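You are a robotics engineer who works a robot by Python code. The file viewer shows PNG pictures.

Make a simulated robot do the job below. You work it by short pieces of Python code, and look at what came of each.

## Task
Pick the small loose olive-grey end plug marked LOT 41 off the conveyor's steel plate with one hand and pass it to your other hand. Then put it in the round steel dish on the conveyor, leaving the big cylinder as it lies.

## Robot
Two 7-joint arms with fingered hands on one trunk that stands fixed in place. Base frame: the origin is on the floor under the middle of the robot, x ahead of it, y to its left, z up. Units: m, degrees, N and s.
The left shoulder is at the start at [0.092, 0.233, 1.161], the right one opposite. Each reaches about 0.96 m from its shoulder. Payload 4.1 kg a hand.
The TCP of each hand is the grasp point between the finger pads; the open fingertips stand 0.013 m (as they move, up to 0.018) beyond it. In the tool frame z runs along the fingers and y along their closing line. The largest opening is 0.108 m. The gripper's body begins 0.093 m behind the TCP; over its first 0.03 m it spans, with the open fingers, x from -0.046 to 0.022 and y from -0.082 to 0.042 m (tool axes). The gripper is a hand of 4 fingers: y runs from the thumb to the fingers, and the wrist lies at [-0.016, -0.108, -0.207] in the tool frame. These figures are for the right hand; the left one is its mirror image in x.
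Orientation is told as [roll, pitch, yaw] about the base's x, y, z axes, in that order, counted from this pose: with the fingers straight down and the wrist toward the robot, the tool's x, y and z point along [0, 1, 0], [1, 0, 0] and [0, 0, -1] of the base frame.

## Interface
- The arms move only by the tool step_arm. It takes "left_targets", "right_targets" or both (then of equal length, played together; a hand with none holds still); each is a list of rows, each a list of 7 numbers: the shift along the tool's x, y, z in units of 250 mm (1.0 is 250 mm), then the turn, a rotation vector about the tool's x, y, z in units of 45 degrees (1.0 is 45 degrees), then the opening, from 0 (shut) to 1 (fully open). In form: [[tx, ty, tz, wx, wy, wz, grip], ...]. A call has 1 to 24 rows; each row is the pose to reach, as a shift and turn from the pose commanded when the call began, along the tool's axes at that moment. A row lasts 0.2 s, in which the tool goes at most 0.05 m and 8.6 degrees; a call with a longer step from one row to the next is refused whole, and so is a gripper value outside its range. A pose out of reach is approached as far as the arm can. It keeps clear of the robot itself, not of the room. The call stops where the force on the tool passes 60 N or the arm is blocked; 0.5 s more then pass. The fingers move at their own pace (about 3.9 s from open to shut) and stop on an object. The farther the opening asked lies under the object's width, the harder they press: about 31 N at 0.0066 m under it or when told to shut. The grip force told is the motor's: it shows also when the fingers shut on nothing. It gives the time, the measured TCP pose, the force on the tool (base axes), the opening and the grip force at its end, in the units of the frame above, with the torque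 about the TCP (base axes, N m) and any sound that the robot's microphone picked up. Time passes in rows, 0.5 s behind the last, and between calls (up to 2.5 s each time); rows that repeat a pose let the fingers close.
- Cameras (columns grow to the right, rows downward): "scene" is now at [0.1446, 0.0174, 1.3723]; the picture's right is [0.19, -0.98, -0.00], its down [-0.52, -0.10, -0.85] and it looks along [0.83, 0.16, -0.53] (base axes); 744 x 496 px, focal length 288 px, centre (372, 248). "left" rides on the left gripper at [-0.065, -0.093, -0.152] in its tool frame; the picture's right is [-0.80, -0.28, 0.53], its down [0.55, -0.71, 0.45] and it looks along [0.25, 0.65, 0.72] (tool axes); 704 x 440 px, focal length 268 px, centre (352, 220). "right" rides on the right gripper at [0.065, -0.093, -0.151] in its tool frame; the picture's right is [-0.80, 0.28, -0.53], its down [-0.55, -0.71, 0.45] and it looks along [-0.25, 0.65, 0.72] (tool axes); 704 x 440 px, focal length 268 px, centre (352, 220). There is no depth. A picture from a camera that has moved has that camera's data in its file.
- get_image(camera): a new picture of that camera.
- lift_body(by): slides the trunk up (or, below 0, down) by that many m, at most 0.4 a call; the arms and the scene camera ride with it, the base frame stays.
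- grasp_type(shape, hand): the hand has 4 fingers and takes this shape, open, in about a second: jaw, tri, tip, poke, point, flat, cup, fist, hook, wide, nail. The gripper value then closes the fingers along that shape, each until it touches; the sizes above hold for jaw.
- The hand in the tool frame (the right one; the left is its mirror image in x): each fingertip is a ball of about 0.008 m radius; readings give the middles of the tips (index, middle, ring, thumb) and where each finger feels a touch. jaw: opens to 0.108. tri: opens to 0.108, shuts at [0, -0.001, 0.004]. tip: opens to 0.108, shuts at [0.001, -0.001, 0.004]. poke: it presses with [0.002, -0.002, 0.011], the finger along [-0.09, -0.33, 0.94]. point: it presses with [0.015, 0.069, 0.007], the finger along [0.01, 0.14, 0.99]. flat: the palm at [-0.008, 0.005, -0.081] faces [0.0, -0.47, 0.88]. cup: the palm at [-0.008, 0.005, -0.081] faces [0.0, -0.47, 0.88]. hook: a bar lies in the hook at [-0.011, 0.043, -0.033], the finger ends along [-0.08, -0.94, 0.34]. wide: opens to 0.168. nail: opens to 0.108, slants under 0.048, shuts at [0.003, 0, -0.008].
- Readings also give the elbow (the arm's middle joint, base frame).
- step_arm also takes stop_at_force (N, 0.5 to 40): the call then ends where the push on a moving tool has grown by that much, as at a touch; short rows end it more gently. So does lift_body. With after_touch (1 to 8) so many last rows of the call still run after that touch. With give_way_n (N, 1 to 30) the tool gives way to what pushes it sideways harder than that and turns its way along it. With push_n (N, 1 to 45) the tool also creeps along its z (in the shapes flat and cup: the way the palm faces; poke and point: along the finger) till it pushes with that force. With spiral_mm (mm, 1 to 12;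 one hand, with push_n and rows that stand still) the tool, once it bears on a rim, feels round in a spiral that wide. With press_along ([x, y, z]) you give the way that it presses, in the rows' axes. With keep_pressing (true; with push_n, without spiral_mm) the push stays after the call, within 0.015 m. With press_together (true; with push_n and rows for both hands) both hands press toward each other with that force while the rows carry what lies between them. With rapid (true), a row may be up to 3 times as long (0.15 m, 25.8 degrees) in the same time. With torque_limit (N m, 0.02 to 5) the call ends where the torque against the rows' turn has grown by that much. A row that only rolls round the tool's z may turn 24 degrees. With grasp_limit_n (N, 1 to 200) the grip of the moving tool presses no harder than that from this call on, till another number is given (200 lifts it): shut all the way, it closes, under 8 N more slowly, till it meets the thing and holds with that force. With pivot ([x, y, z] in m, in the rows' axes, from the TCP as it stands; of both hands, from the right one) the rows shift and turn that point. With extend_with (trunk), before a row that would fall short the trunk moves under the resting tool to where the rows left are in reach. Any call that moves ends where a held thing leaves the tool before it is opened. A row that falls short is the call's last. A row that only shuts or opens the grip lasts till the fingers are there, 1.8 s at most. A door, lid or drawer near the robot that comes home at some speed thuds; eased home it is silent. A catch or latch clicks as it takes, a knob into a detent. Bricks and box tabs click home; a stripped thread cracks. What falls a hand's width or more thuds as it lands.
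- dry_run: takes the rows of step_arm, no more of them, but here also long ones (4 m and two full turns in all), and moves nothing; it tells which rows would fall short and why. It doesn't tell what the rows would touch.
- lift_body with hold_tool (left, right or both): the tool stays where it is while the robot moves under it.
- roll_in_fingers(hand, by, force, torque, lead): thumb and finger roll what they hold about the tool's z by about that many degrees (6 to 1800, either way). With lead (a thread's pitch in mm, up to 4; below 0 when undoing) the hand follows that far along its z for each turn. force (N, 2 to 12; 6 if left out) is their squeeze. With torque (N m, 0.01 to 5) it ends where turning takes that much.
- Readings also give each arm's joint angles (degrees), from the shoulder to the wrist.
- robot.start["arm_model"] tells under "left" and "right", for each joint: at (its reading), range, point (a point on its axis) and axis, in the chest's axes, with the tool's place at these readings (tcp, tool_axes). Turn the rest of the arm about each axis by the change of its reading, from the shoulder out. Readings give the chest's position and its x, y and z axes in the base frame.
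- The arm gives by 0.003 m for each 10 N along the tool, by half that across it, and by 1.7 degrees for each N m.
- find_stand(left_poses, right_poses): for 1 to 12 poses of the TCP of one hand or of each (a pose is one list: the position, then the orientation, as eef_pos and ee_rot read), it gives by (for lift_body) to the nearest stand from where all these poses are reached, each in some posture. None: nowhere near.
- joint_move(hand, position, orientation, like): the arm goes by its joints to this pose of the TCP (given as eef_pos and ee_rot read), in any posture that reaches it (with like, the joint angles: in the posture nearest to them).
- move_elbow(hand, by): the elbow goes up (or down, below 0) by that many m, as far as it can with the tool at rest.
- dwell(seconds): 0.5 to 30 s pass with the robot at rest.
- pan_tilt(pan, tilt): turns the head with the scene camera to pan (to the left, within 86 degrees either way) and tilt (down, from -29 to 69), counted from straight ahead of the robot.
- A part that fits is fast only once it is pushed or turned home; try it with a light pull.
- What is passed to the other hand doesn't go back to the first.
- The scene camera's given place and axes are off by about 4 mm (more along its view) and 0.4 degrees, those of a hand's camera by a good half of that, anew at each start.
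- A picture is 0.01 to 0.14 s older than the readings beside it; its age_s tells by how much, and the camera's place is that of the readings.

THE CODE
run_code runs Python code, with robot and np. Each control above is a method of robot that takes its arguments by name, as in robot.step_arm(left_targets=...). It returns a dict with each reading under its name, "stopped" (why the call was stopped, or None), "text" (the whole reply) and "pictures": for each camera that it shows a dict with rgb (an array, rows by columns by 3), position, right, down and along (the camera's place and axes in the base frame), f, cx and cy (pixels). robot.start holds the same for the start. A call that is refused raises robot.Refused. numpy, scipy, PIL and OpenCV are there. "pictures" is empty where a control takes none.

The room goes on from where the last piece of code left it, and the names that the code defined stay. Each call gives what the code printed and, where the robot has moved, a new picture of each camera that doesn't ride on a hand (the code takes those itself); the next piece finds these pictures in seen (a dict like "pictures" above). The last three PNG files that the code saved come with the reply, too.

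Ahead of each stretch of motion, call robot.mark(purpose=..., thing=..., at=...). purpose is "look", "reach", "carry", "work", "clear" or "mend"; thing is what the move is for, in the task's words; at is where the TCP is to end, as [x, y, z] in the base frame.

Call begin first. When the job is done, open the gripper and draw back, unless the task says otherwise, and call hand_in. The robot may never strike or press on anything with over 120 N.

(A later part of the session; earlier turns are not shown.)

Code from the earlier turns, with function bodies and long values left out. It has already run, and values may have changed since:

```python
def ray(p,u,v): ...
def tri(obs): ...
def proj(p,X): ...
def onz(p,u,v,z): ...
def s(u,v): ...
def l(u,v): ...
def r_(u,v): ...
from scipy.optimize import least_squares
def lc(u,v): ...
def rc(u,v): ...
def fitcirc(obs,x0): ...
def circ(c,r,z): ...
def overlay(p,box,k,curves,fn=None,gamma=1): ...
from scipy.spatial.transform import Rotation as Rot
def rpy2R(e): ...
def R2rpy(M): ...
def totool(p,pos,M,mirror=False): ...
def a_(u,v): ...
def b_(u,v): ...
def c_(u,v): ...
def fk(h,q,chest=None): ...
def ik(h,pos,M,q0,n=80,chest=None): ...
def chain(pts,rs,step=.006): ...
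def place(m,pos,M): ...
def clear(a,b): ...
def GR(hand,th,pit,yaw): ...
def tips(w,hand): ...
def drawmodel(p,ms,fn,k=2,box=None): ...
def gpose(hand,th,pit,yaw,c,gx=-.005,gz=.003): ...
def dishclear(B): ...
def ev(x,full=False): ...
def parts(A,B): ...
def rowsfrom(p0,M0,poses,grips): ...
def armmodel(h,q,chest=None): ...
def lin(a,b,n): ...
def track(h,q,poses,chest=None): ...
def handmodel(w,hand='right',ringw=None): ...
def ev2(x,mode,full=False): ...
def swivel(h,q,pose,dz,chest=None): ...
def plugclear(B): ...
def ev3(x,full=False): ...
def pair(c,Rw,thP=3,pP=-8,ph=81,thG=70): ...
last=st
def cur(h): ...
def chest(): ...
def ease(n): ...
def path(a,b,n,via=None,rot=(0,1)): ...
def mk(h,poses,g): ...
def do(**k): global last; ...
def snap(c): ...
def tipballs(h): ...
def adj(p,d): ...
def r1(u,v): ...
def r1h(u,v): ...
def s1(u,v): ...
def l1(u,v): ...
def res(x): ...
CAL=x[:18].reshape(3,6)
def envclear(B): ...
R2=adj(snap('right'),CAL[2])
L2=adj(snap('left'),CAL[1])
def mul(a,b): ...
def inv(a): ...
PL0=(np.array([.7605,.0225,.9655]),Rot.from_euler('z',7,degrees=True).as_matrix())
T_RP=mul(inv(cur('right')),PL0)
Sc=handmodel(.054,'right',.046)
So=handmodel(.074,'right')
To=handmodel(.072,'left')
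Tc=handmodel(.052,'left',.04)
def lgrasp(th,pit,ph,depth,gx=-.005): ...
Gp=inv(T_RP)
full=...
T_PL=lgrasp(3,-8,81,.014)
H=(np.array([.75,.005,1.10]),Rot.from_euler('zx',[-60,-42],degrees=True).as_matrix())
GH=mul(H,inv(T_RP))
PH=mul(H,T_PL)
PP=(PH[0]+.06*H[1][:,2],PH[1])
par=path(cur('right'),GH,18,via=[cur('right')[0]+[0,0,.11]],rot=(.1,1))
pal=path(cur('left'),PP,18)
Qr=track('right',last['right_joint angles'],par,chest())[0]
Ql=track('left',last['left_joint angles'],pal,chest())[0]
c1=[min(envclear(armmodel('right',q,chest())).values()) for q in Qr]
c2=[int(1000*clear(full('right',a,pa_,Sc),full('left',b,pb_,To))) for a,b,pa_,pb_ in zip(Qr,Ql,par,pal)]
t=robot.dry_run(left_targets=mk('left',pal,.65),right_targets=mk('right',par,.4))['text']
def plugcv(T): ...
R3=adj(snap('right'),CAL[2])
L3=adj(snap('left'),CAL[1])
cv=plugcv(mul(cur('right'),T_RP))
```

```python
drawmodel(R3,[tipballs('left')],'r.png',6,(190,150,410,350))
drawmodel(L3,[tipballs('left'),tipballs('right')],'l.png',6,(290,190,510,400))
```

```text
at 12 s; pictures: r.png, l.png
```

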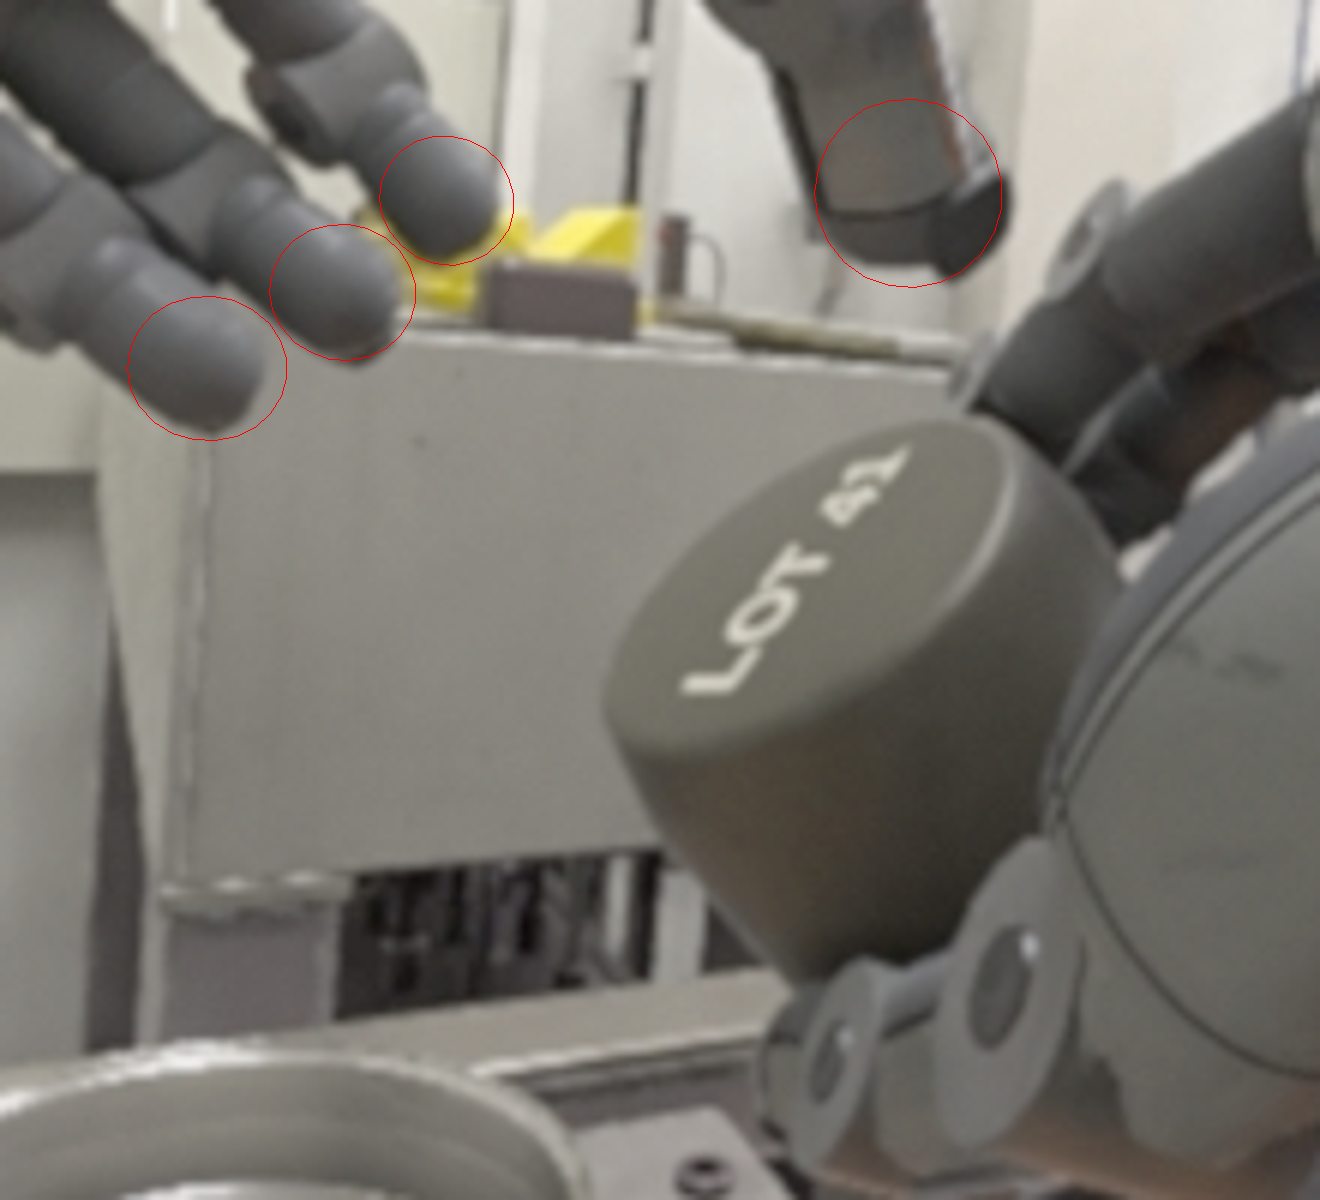

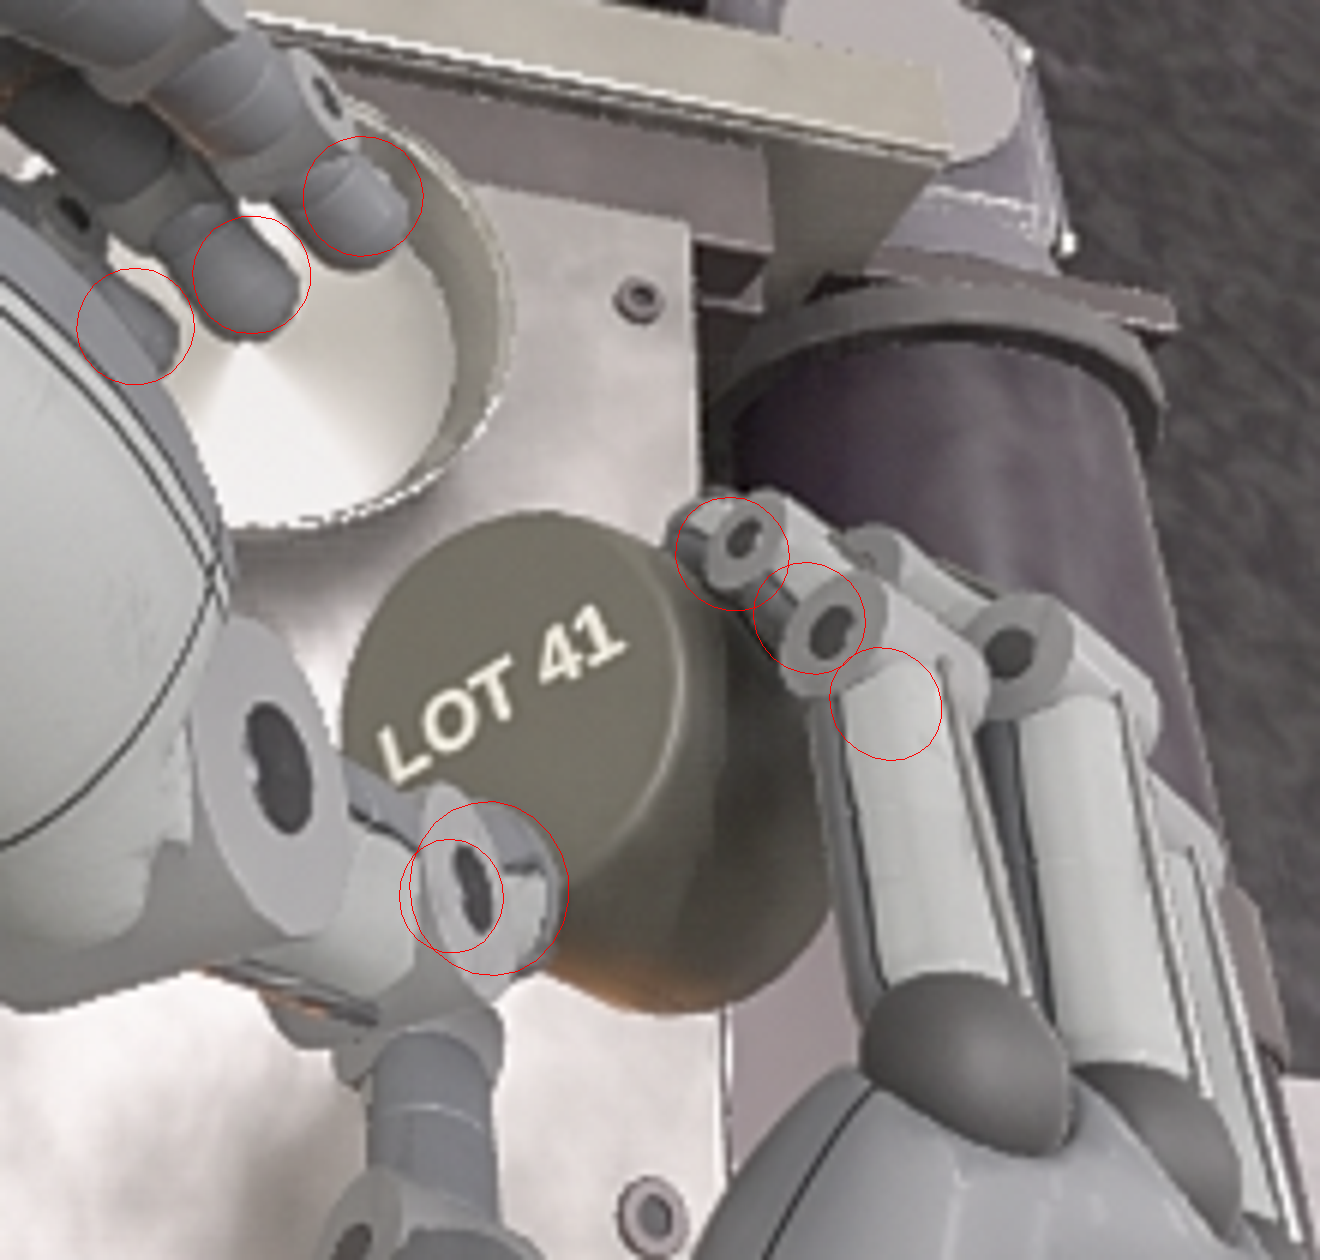

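```python
def fitface(obs,T0,rad=.0268):
    def T(x):return T0[0]+T0[1]@x[:3],T0[1]@Rot.from_rotvec([x[3],x[4],0]).as_matrix()
    def f(x):
        c,M=T(x);n=M[:,2];o=[]
        for p,u,v in obs:
            a,d=ray(p,u,v);X=a+d*((c-a)@n)/(d@n);o.append((np.linalg.norm(X-c)-x[5])/.0007)
        return np.r_[o,x[:3]/.01,x[3:5]/.1,(x[5]-rad)/.0005]
    r=least_squares(f,np.r_[np.zeros(5),rad],x_scale=.01);print('fit',r.x[:3],np.degrees(r.x[3:5]),r.x[5],np.abs(r.fun).max());return T(r.x)
ob=[(R3,190+(u+8)/6,150+(v+3)/6) for u,v in[(610,700),(640,610),(740,505),(850,437),(950,420),(1003,470),(985,560),(900,660),(780,728),(670,755)]]+[(L3,290+(u+8)/6,190+(v-6)/6) for u,v in[(347,730),(375,630),(450,545),(540,513),(630,548),(678,650),(665,760),(610,845)]]
PLH=fitface(ob,mul(cur('right'),T_RP))
Sc=handmodel(.052,'right',.045)
Sc[:,1]-=.003*np.clip((Sc[:,2]+.085)/.085,0,1)
To=handmodel(.070,'left')
for th,ph in((3,79),(3,81),(3,83),(5,82),(5,84)):
    PH=mul(PLH,lgrasp(th,-8,ph,.014));pal=path(cur('left'),PH,7)
    Ql=track('left',last['left_joint angles'],pal,chest())[0]
    A=full('right',last['right_joint angles'],cur('right'),Sc)
    print(th,ph,[tuple((1000*np.array(parts(A,full('left',q,p,To)))).round().tolist()) for q,p in zip(Ql,pal)])
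PH=mul(PLH,lgrasp(3,-8,81,.014));pal=path(cur('left'),PH,7)
for p in pal:
    T=mul(inv(PLH),p);t=np.array(last['left_fingertips'])@T[1].T+T[0];print(np.hypot(t[:,0],t[:,1]),t[:,2])
```

```text
fit [-0.0032 -0.0028  0.0009] [ 2.0386 -2.6129] 0.0257006496009778 2.198700798044399
3 79 [(22.0, 73.0), (18.0, 63.0), (15.0, 51.0), (13.0, 39.0), (9.0, 27.0), (7.0, 18.0), (5.0, 13.0)]
3 81 [(22.0, 73.0), (18.0, 64.0), (15.0, 52.0), (13.0, 40.0), (10.0, 29.0), (8.0, 20.0), (6.0, 16.0)]
3 83 [(22.0, 73.0), (17.0, 64.0), (14.0, 53.0), (12.0, 41.0), (11.0, 30.0), (9.0, 22.0), (8.0, 18.0)]
5 82 [(22.0, 72.0), (18.0, 63.0), (14.0, 51.0), (13.0, 38.0), (10.0, 26.0), (8.0, 17.0), (7.0, 13.0)]
5 84 [(22.0, 73.0), (17.0, 63.0), (14.0, 52.0), (12.0, 39.0), (11.0, 28.0), (9.0, 19.0), (8.0, 15.0)]
[0.0505 0.0457 0.0495 0.04  ] [0.0421 0.0422 0.0454 0.0338]
[0.0496 0.0451 0.0493 0.0404] [0.0336 0.0336 0.0367 0.0246]
[0.0485 0.0444 0.049  0.0409] [0.023  0.0227 0.0257 0.0131]
[0.0473 0.0437 0.0487 0.0415] [0.0116 0.0112 0.014  0.0008]
[0.0462 0.043  0.0485 0.0421] [ 0.0009  0.0003  0.0031 -0.0108]
[0.0453 0.0425 0.0484 0.0426] [-0.0076 -0.0083 -0.0057 -0.0199]
[0.0448 0.0422 0.0484 0.0429] [-0.0124 -0.0132 -0.0107 -0.0252]
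at 12 s; pictures: none, as the robot has not moved
```

```python
Pn=mul(cur('right'),T_RP)
PLH2=(Pn[0]+.85*(PLH[0]-Pn[0]),lin(Pn,PLH,2)[0][1])
PH=mul(PLH2,lgrasp(3,-8,82.5,.0145));pal=path(cur('left'),PH,8)
Ql=track('left',last['left_joint angles'],pal,chest())[0]
print(parts(A,full('left',Ql[-1],PH,To)))
robot.mark(purpose='reach',thing='end plug marked LOT 41, held in the right hand',at=[float(v) for v in PH[0]])
r=do(left_targets=mk('left',pal,.65),stop_at_force=5)
print(r['stopped'],PH[0])
R4=adj(snap('right'),CAL[2]);L4=adj(snap('left'),CAL[1])
overlay(R4,(100,50,520,400),3,[],'r.png',gamma=.7);overlay(L4,(250,130,560,440),4,[],'l.png',gamma=.7)
```

```text
(np.float64(0.007984842044318626), np.float64(0.020576473084422356))
time: 15.4
left_eef_pos: [0.7467, -0.0094, 1.0888]
left_ee_rot: [-42.6, 7.9, 23.5]
left_ft_force: [-0.8, -0.8, -0.3]
left_wrist_torque: [-0.01, 0.01, 0.01]
left_opening: 0.0699
left_finger_force: 0.0
left_shape: jaw
left_fingertips: [[-0.0093, 0.0429, 0.0036], [0.0096, 0.0423, 0.0033], [0.0272, 0.0436, 0.0], [0.0052, -0.0434, 0.0036]]
left_joint angles: [78.1, 40.4, -45.5, 84.6, -122.6, 72.1, -83.6]
left_elbow: [0.4483, 0.3758, 1.1456]
right_eef_pos: [0.7481, -0.0153, 1.0781]
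right_ee_rot: [41.9, -42.9, -47.0]
right_ft_force: [0.4, 0.7, -3.8]
right_wrist_torque: [0.0, -0.05, -0.01]
right_opening: 0.0496
right_finger_force: 20.1
right_shape: jaw
right_fingertips: [[0.0087, 0.0329, 0.0046], [-0.0099, 0.0317, 0.0044], [-0.0275, 0.0295, 0.0], [-0.0036, -0.0379, 0.0032]]
right_touch: [[0.0095, 0.0281, 0.0034], [-0.0104, 0.0269, 0.0035], [-0.0266, 0.0237, 0.0009], [-0.0038, -0.0323, 0.0032]]
right_joint angles: [53.2, 12.8, -46.8, 97.2, -35.0, -88.8, 95.0]
right_elbow: [0.4056, -0.2456, 0.9337]
left joints allow a turn about the tool's z of: [60.0, -110.0]
trunk travel left (down, up): [-0.648, 0.292]
chest position: [0.0064, 0.0003, 1.1409]
chest axes: [[1.0, 0.0, -0.0055], [0.0, 1.0, -0.0005], [0.0055, 0.0005, 1.0]]
head pan, tilt: [10.7, 32.0]
None [ 0.7475 -0.0085  1.0903]
at 15 s; pictures: scene, r.png, l.png
```

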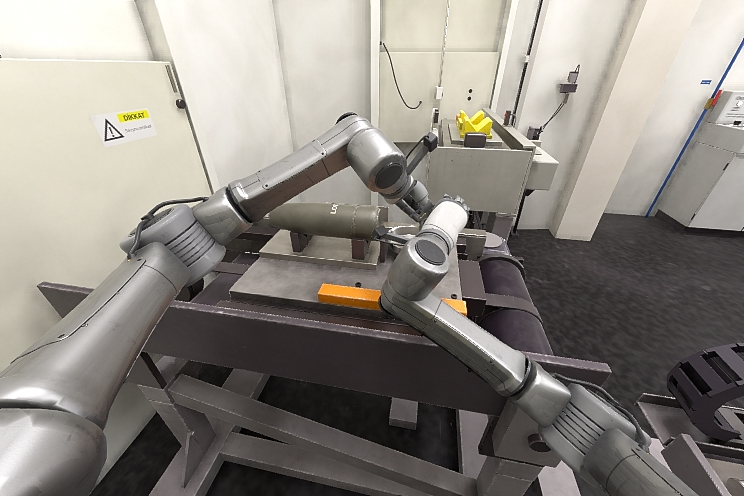

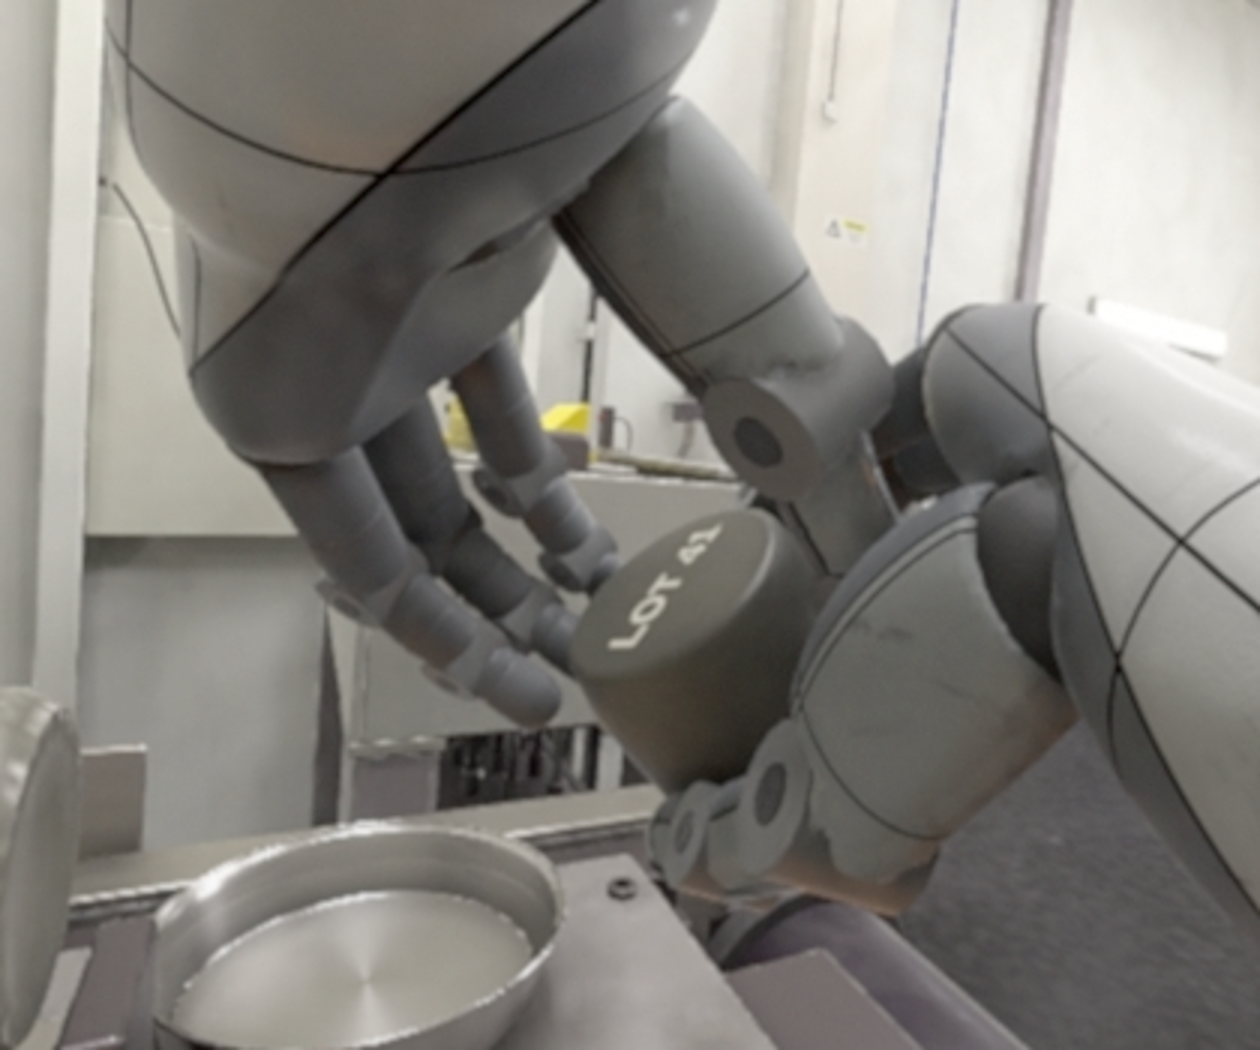

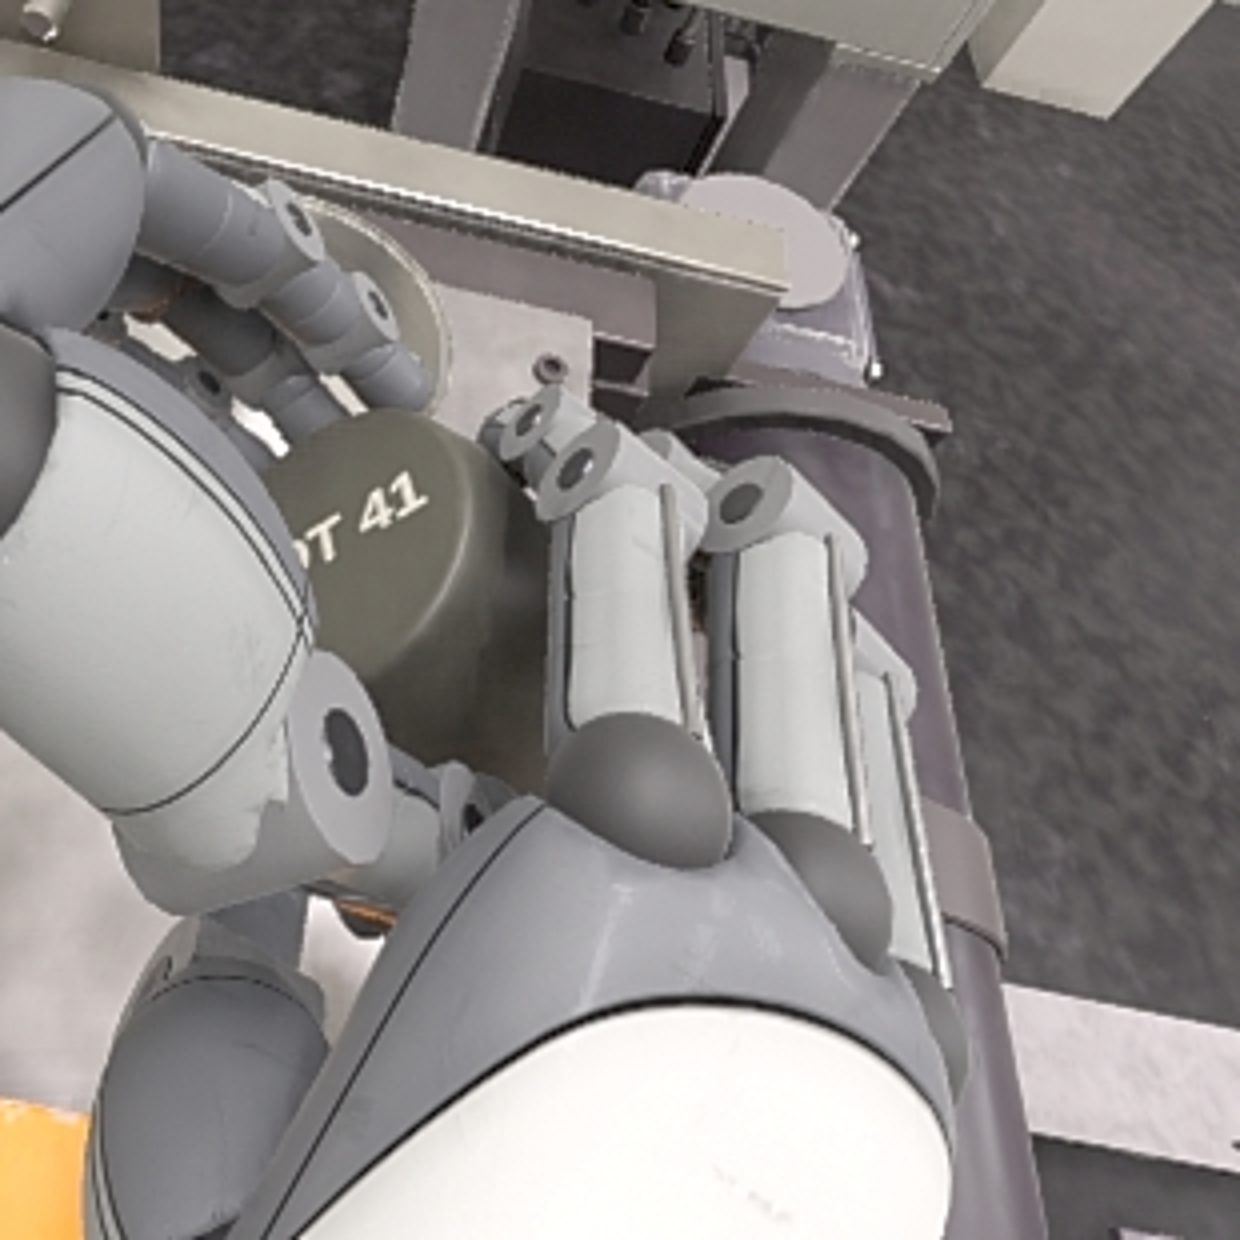

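```python
r=do(left_targets=[[0,0,0,0,0,0,.33]]*2,grasp_limit_n=17)
R4=adj(snap('right'),CAL[2]);L4=adj(snap('left'),CAL[1])
overlay(R4,(100,50,520,400),3,[],'r.png',gamma=.7);overlay(L4,(250,130,560,440),4,[],'l.png',gamma=.7)
T=mul(inv(PLH2),cur('left'));t=np.array(last['left_fingertips'])@T[1].T+T[0];print(t,np.hypot(t[:,0],t[:,1]),np.degrees(np.arctan2(t[:,1],t[:,0])))
```

```text
time: 16.9
left_eef_pos: [0.7457, -0.0095, 1.0876]
left_ee_rot: [-42.6, 8.0, 23.5]
left_ft_force: [-0.8, -0.6, 0.3]
left_mean force: [-0.29, -0.47, -0.06]
left_wrist_torque: [-0.01, 0.03, -0.01]
left_opening: 0.052
left_finger_force: 17.2
left_shape: jaw
left_fingertips: [[-0.0091, 0.0318, 0.004], [0.0099, 0.0354, 0.0037], [0.0265, 0.0288, 0.0003], [0.0029, -0.0347, 0.0024]]
left_touch: [[-0.0073, 0.0285, 0.0031], [0.0093, 0.0305, 0.0038], [0.0229, 0.0243, 0.0005], [0.0041, -0.0294, 0.0029]]
left_joint angles: [78.0, 40.4, -45.6, 84.7, -122.6, 72.1, -83.5]
left_elbow: [0.4485, 0.3762, 1.1434]
right_eef_pos: [0.7483, -0.015, 1.0783]
right_ee_rot: [41.9, -43.0, -47.1]
right_ft_force: [0.1, 1.5, -3.4]
right_mean force: [0.34, 0.3, -3.88]
right_wrist_torque: [0.0, 0.01, -0.01]
right_opening: 0.0502
right_finger_force: 20.3
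right_shape: jaw
right_fingertips: [[0.0084, 0.0331, 0.0038], [-0.0099, 0.0317, 0.0044], [-0.0275, 0.0295, 0.0], [-0.0036, -0.0379, 0.0032]]
right_touch: [[0.0085, 0.0278, 0.002], [-0.0111, 0.0277, 0.0035], [-0.0257, 0.024, 0.0006], [-0.0038, -0.0327, 0.0022]]
right_joint angles: [53.2, 12.8, -46.8, 97.2, -35.0, -88.7, 95.0]
right_elbow: [0.4056, -0.2456, 0.9337]
left joints allow a turn about the tool's z of: [60.0, -110.0]
trunk travel left (down, up): [-0.648, 0.292]
chest position: [0.0063, 0.0004, 1.1409]
chest axes: [[1.0, 0.0, -0.0054], [0.0, 1.0, -0.0006], [0.0054, 0.0006, 1.0]]
head pan, tilt: [10.7, 32.0]
[[ 0.0161  0.0284 -0.0176]
 [-0.0022  0.0345 -0.0177]
 [-0.0197  0.0298 -0.016 ]
 [-0.0043 -0.0355 -0.0258]] [0.0327 0.0345 0.0357 0.0358] [ 60.4097  93.7204 123.5379 -96.9183]
at 17 s; pictures: scene, r.png, l.png
```

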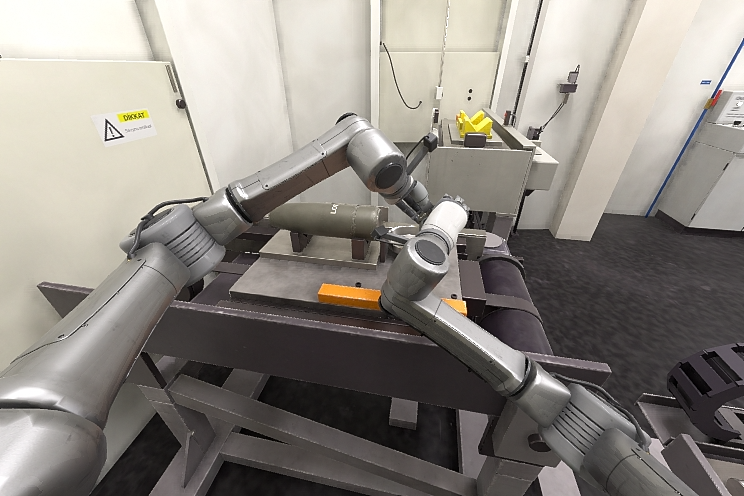

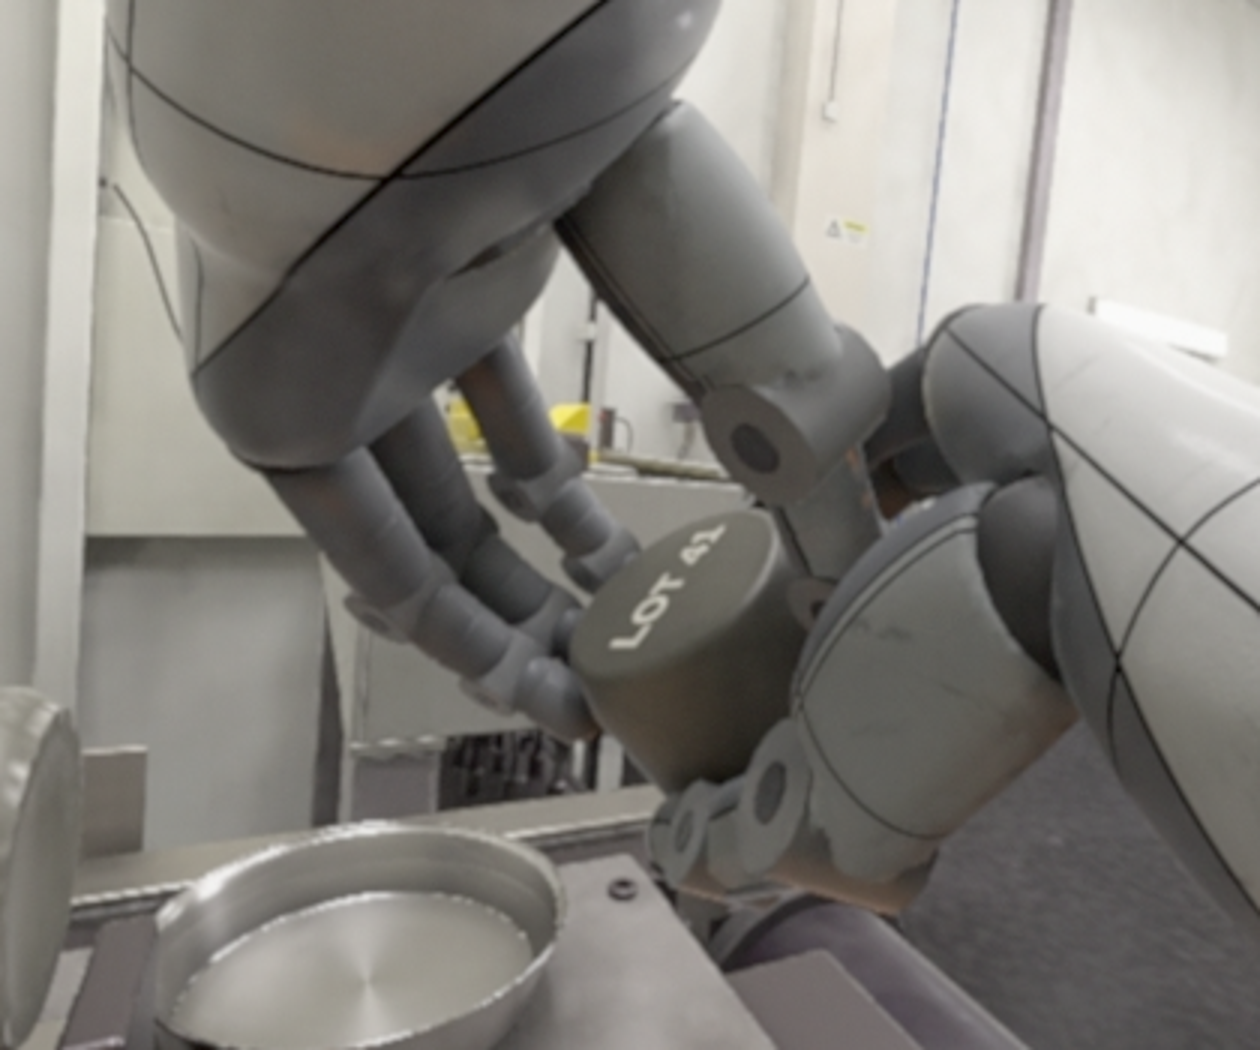

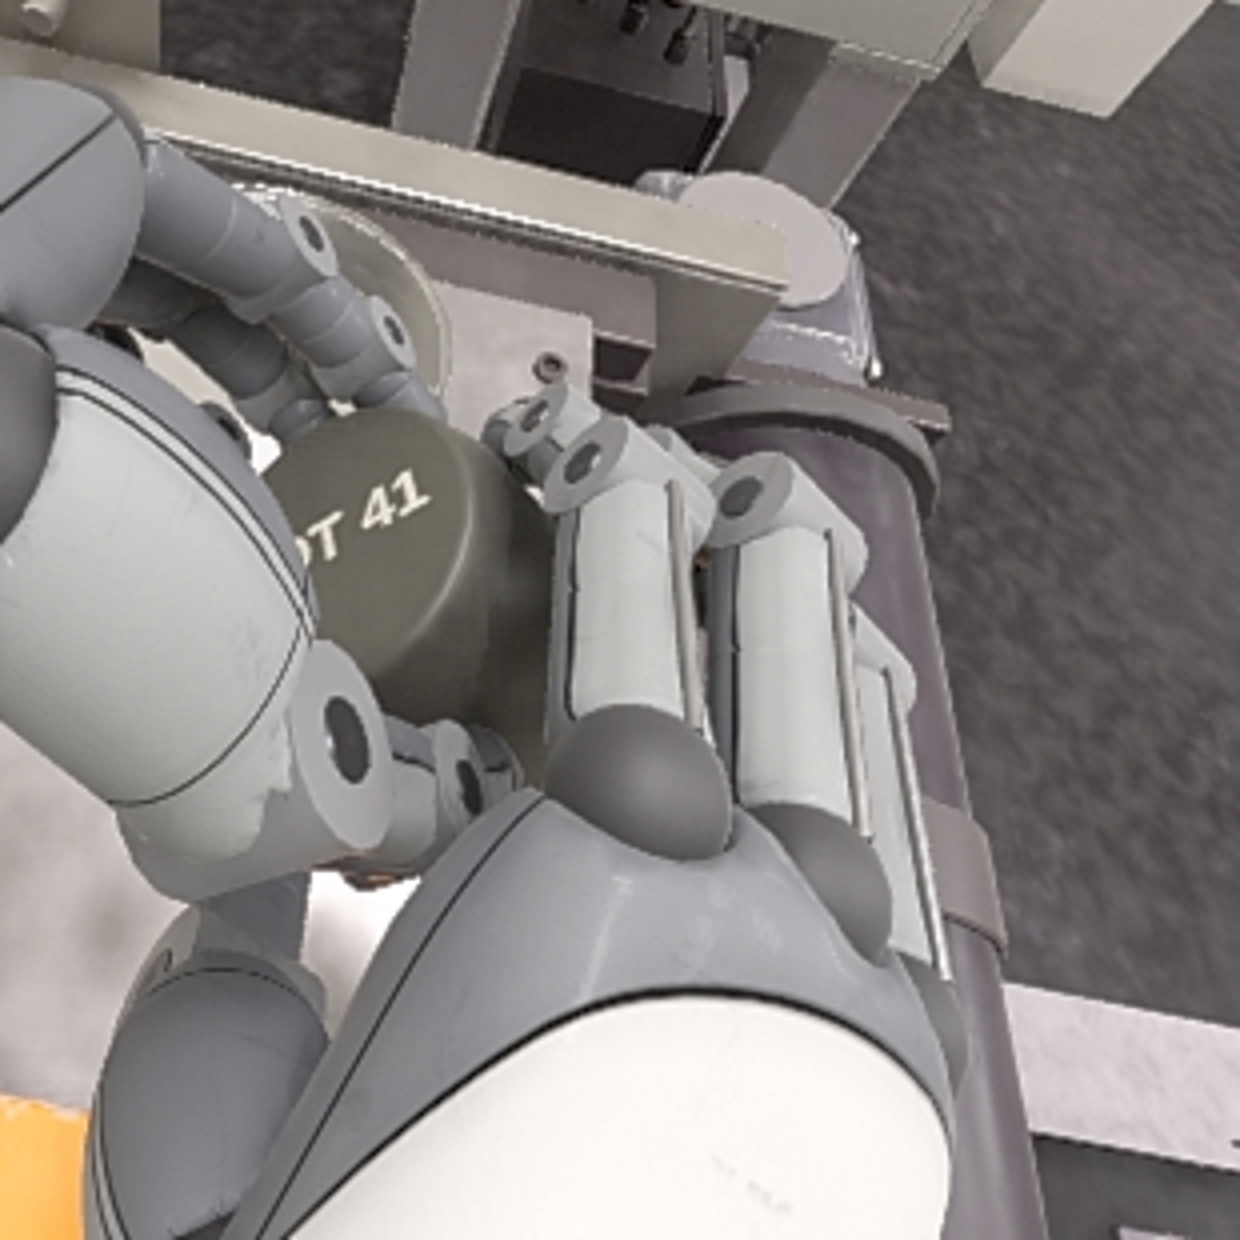

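```python
T_LP=mul(inv(cur('left')),PLH2)
So=handmodel(.084,'right');Tc=handmodel(.052,'left',.042)
plugm=np.array([[0,0,-z,.03] for z in(.012,.025,.04,.05)])
B=np.r_[full('left',last['left_joint angles'],cur('left'),Tc)]
p0=cur('right')
END=(np.array([.66,-.21,1.10]),rpy2R([40,-35,-32]))
par=path(p0,END,12,via=[p0[0]+PLH2[1]@[0,-.075,-.06]])
Qr=track('right',last['right_joint angles'],par,chest())[0]
for q,p in zip([last['right_joint angles']]+Qr,[p0]+par):
    A=full('right',q,p,So);print(np.round(q),(1000*np.array(parts(A,B))).round(),round(1000*clear(A,place(plugm,*PLH2))),min(envclear(A).values()))
print(robot.dry_run(right_targets=mk('right',par,.78))['text'])
robot.mark(purpose='clear',thing='end plug marked LOT 41, now in the left hand',at=[float(v) for v in END[0]])
r=do(right_targets=[[0,0,0,0,0,0,.78]])
R5=adj(snap('right'),CAL[2]);L5=adj(snap('left'),CAL[1])
cv=plugcv(mul(cur('left'),T_LP))
overlay(R5,(100,50,520,400),3,cv,'r.png',gamma=.7);overlay(L5,(250,130,560,440),4,cv,'l.png',gamma=.7)
```

```text
[ 53.  13. -47.  97. -35. -89.  95.] [13. 23.] 7 40
[ 52.  14. -46.  98. -34. -88.  95.] [17. 22.] 8 41
[ 51.  15. -46. 101. -33. -88.  94.] [22. 22.] 9 44
[ 49.  17. -45. 105. -32. -88.  92.] [29. 21.] 15 49
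[ 47.  19. -44. 109. -30. -88.  91.] [41. 23.] 26 56
[ 45.  21. -43. 114. -28. -88.  89.] [55. 31.] 41 64
[ 43.  24. -41. 118. -25. -87.  88.] [73. 46.] 60 73
[ 42.  27. -38. 122. -21. -86.  86.] [92. 65.] 80 83
[ 40.  30. -35. 126. -17. -86.  85.] [113.  87.] 102 94
[ 38.  33. -32. 128. -12. -85.  84.] [134. 109.] 122 104
[ 37.  36. -29. 130.  -8. -83.  83.] [152. 129.] 141 113
[ 36.  38. -27. 132.  -5. -82.  82.] [167. 146.] 156 121
[ 35.  39. -25. 133.  -2. -82.  82.] [176. 156.] 165 126
every row is in reach
right fingertips at the last pose, as now bent (base frame): [[0.686, -0.215, 1.12], [0.684, -0.23, 1.11], [0.677, -0.244, 1.102], [0.635, -0.194, 1.074]]
time: 18.8
left_eef_pos: [0.7471, -0.0083, 1.0871]
left_ee_rot: [-42.7, 7.9, 23.5]
left_ft_force: [0.1, -0.4, 0.2]
left_mean force: [-0.39, -0.37, -0.1]
left_wrist_torque: [0.03, 0.02, 0.01]
left_opening: 0.0515
left_finger_force: 17.2
left_shape: jaw
left_fingertips: [[-0.0094, 0.0327, 0.0049], [0.0099, 0.0354, 0.0037], [0.0285, 0.028, -0.0001], [0.0029, -0.0347, 0.0024]]
left_touch: [[-0.0052, 0.0277, 0.0031], [0.009, 0.0305, 0.0046], [0.0239, 0.0239, -0.0008], [0.0043, -0.0301, 0.0029]]
left_joint angles: [78.0, 40.4, -45.6, 84.7, -122.8, 72.1, -83.5]
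left_elbow: [0.4485, 0.3762, 1.1434]
right_eef_pos: [0.7483, -0.0133, 1.0775]
right_ee_rot: [41.9, -43.0, -47.1]
right_ft_force: [0.2, -0.2, -0.5]
right_mean force: [0.24, 0.48, -0.55]
right_wrist_torque: [0.02, 0.01, 0.01]
right_opening: 0.0824
right_finger_force: 0.0
right_shape: jaw
right_fingertips: [[0.0091, 0.0489, 0.004], [-0.0107, 0.0495, 0.0038], [-0.0272, 0.0503, -0.0003], [-0.0057, -0.05, 0.0028]]
right_joint angles: [53.1, 12.8, -46.7, 97.3, -35.0, -88.7, 94.9]
right_elbow: [0.4036, -0.249, 0.935]
right joints allow a turn about the tool's z of: [20.0, -190.0]
trunk travel left (down, up): [-0.648, 0.292]
chest position: [0.0063, 0.0004, 1.1409]
chest axes: [[1.0, 0.0, -0.0055], [0.0, 1.0, -0.0006], [0.0055, 0.0006, 1.0]]
head pan, tilt: [10.7, 32.0]
at 19 s; pictures: scene, r.png, l.png
```

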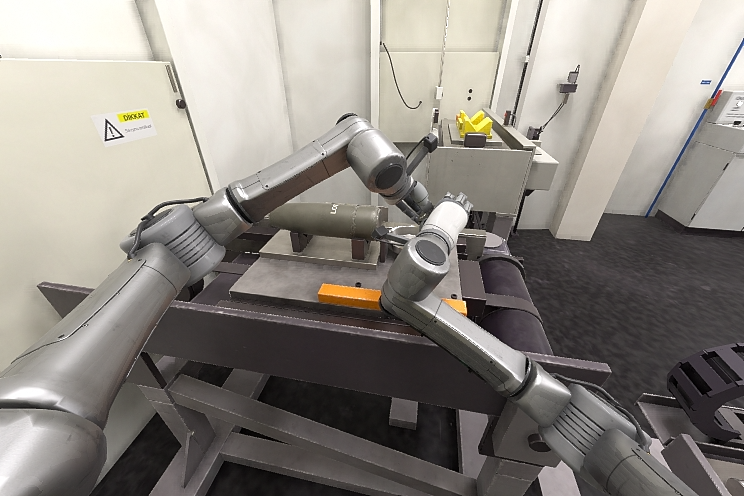

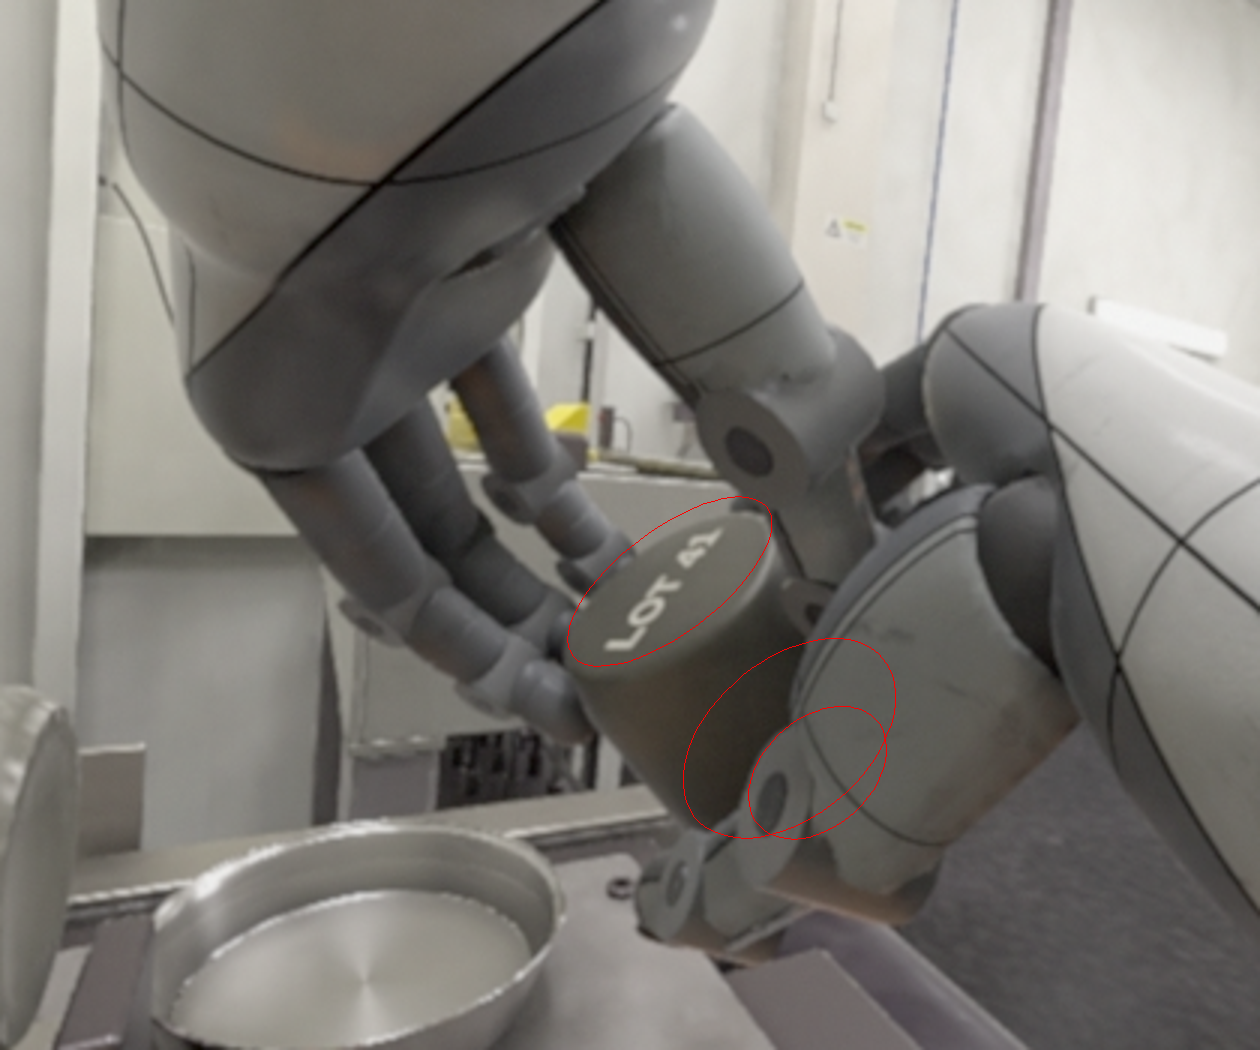

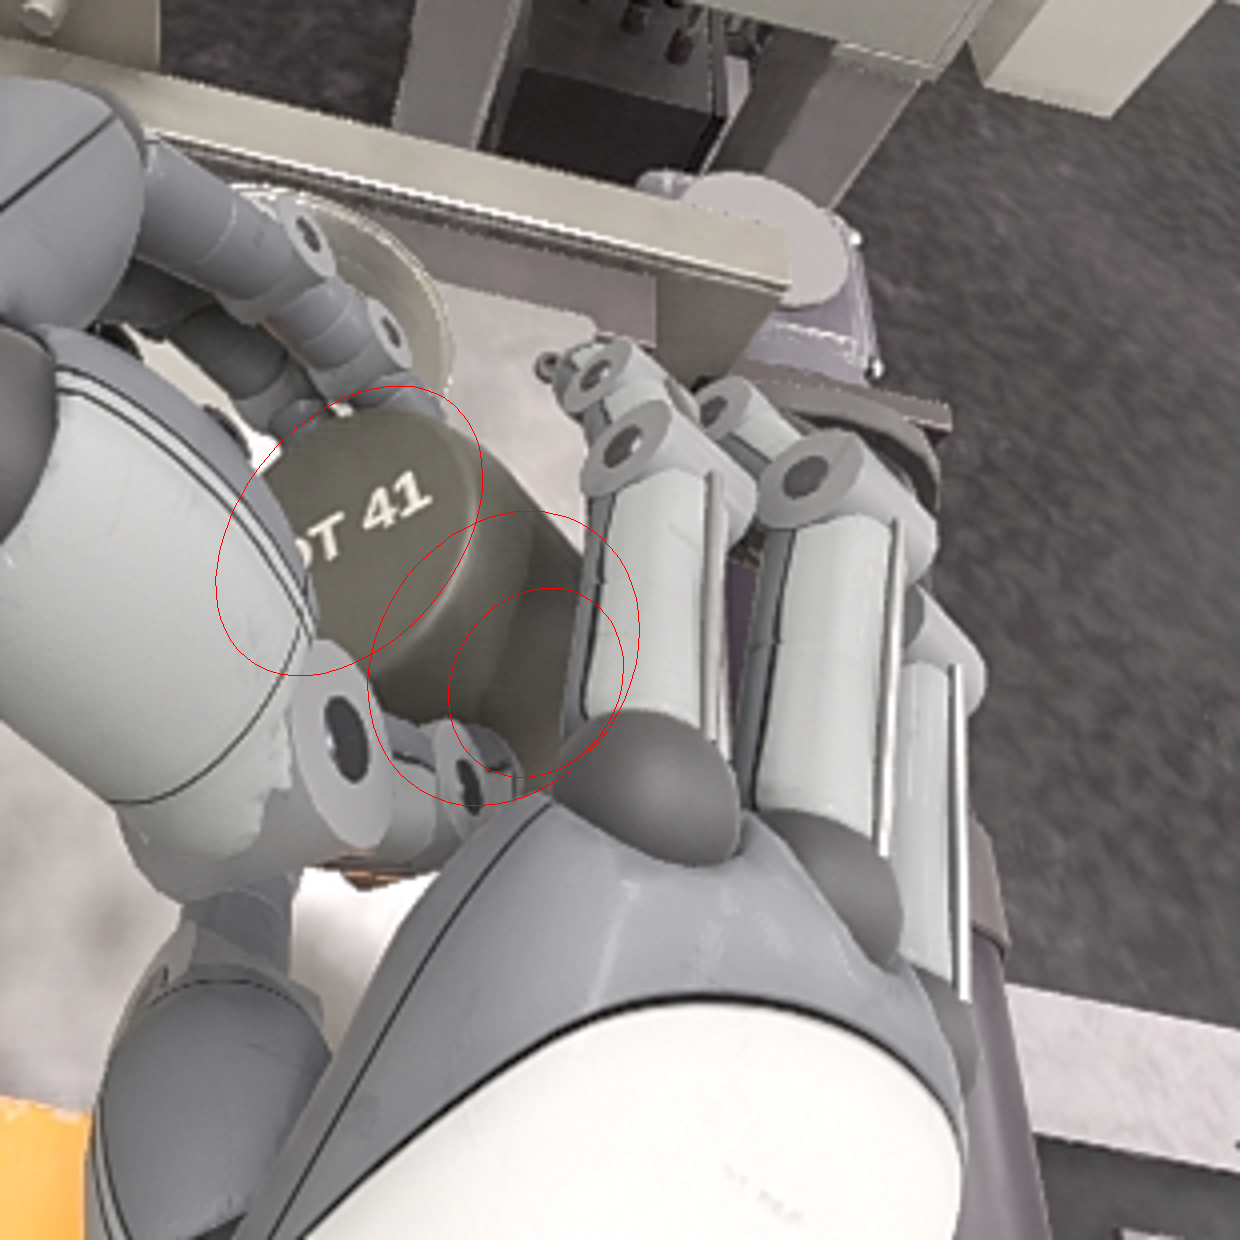

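```python
p0=cur('right')
END=(np.array([.68,-.21,1.10]),rpy2R([40,-35,-30]))
par=path(p0,END,10,via=[p0[0]+PLH2[1]@[0,-.075,-.06]])
Qr=track('right',last['right_joint angles'],par,chest())[0]
B=full('left',last['left_joint angles'],cur('left'),Tc)
cs=[clear(full('right',q,p,So),B) for q,p in zip(Qr,par)];print(np.round(cs,3));assert min(cs)>.012
r=do(right_targets=mk('right',par,[.78,.8,.83,.87,.9,.94,.97,1,1,1]))
R6=adj(snap('right'),CAL[2]);L6=adj(snap('left'),CAL[1]);S6=adj(snap('scene'),CAL[0])
cv=plugcv(mul(cur('left'),T_LP))
overlay(R6,(0,50,420,400),3,cv,'r.png',gamma=.7);overlay(L6,(250,130,560,440),4,cv,'l.png',gamma=.7)
for yaw in(-90,-85,-80):
    D=mul((np.array([.909,.044,.973]),Rot.from_euler('z',yaw,degrees=True).as_matrix()),inv(T_LP));DP=(D[0]+[0,0,.04],D[1])
    pal=path(cur('left'),DP,14,via=[DP[0]+[-.02,0,.07]])
    Ql=track('left',last['left_joint angles'],pal+[D],chest())[0]
    A=full('right',last['right_joint angles'],cur('right'),handmodel(.108))
    print(yaw,R2rpy(D[1]),Ql[-1].round(),[min(envclear(full('left',q,p,Tc)).values()) for q,p in zip(Ql,pal+[D])],min(clear(A,full('left',q,p,Tc)) for q,p in zip(Ql,pal)))
    print([min(envclear(place(plugm,*mul(p,T_LP))).values()) for p in pal])
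    print(robot.dry_run(left_targets=mk('left',pal+[D],.33))['text'])
```

```text
[0.02  0.022 0.022 0.029 0.046 0.069 0.095 0.121 0.143 0.156]
time: 21.3
left_eef_pos: [0.7474, -0.0103, 1.0885]
left_ee_rot: [-42.5, 7.9, 23.6]
left_ft_force: [0.6, 0.0, 1.1]
left_wrist_torque: [0.03, 0.01, -0.01]
left_opening: 0.0516
left_finger_force: 17.4
left_shape: jaw
left_fingertips: [[-0.0094, 0.0327, 0.0049], [0.0099, 0.0354, 0.0037], [0.0285, 0.028, -0.0001], [0.0029, -0.0347, 0.0024]]
left_touch: [[-0.0053, 0.0276, 0.0038], [0.0088, 0.0291, 0.0038], [0.0234, 0.0238, 0.0003], [0.0038, -0.0301, 0.0032]]
left_joint angles: [78.0, 40.3, -45.6, 84.5, -122.7, 72.1, -83.6]
left_elbow: [0.4485, 0.3762, 1.1434]
right_eef_pos: [0.6801, -0.2109, 1.1007]
right_ee_rot: [40.0, -35.0, -30.1]
right_ft_force: [0.3, 1.1, 0.5]
right_wrist_torque: [-0.01, -0.02, 0.03]
right_opening: 0.1037
right_finger_force: 0.0
right_shape: jaw
right_fingertips: [[0.0093, 0.0616, 0.0043], [-0.0106, 0.0611, 0.0047], [-0.0277, 0.062, 0.0], [-0.0073, -0.0606, 0.0021]]
right_joint angles: [36.2, 40.3, -24.2, 129.9, 0.6, -77.7, 81.8]
right_elbow: [0.3164, -0.4497, 0.924]
right joints allow a turn about the tool's z of: [70.0, -350.0]
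trunk travel left (down, up): [-0.648, 0.292]
chest position: [0.0064, -0.001, 1.1398]
chest axes: [[1.0, 0.0, -0.005], [0.0, 1.0, 0.0006], [0.005, -0.0006, 1.0]]
head pan, tilt: [10.7, 32.0]
-90 [-2.6228 -7.9481 -7.3778] [  84.   20.  -53.   26. -119.   50. -163.] [80, 71, 61, 53, 47, 43, 42, 44, 47, 49, 46, 44, 42, 41, 22] 0.1603169091866986
[114, 105, 94, 83, 74, 66, 57, 51, 47, 45, 44, 43, 40, 35]
every row is in reach
left fingertips at the last pose, as now bent (base frame): [[0.939, 0.029, 0.957], [0.944, 0.048, 0.956], [0.939, 0.067, 0.958], [0.874, 0.05, 0.947]]
-85 [-2.6228 -7.9481 -2.3778] [  85.   19.  -55.   27. -123.   52. -155.] [80, 71, 61, 53, 46, 42, 41, 42, 45, 47, 47, 45, 44, 43, 26] 0.15996275476487076
[114, 105, 94, 83, 74, 66, 57, 51, 48, 45, 44, 43, 40, 35]
every row is in reach
left fingertips at the last pose, as now bent (base frame): [[0.94, 0.032, 0.957], [0.943, 0.051, 0.956], [0.936, 0.069, 0.958], [0.873, 0.047, 0.947]]
-80 [-2.6228 -7.9481  2.6222] [  86.   19.  -56.   26. -126.   53. -148.] [80, 71, 61, 52, 46, 41, 40, 40, 42, 45, 47, 46, 45, 45, 27] 0.15961379793390262
[114, 105, 94, 83, 74, 66, 57, 51, 48, 45, 44, 43, 40, 35]
every row is in reach
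left fingertips at the last pose, as now bent (base frame): [[0.941, 0.035, 0.957], [0.943, 0.054, 0.956], [0.934, 0.072, 0.958], [0.874, 0.044, 0.947]]
at 21 s; pictures: scene, r.png, l.png
```

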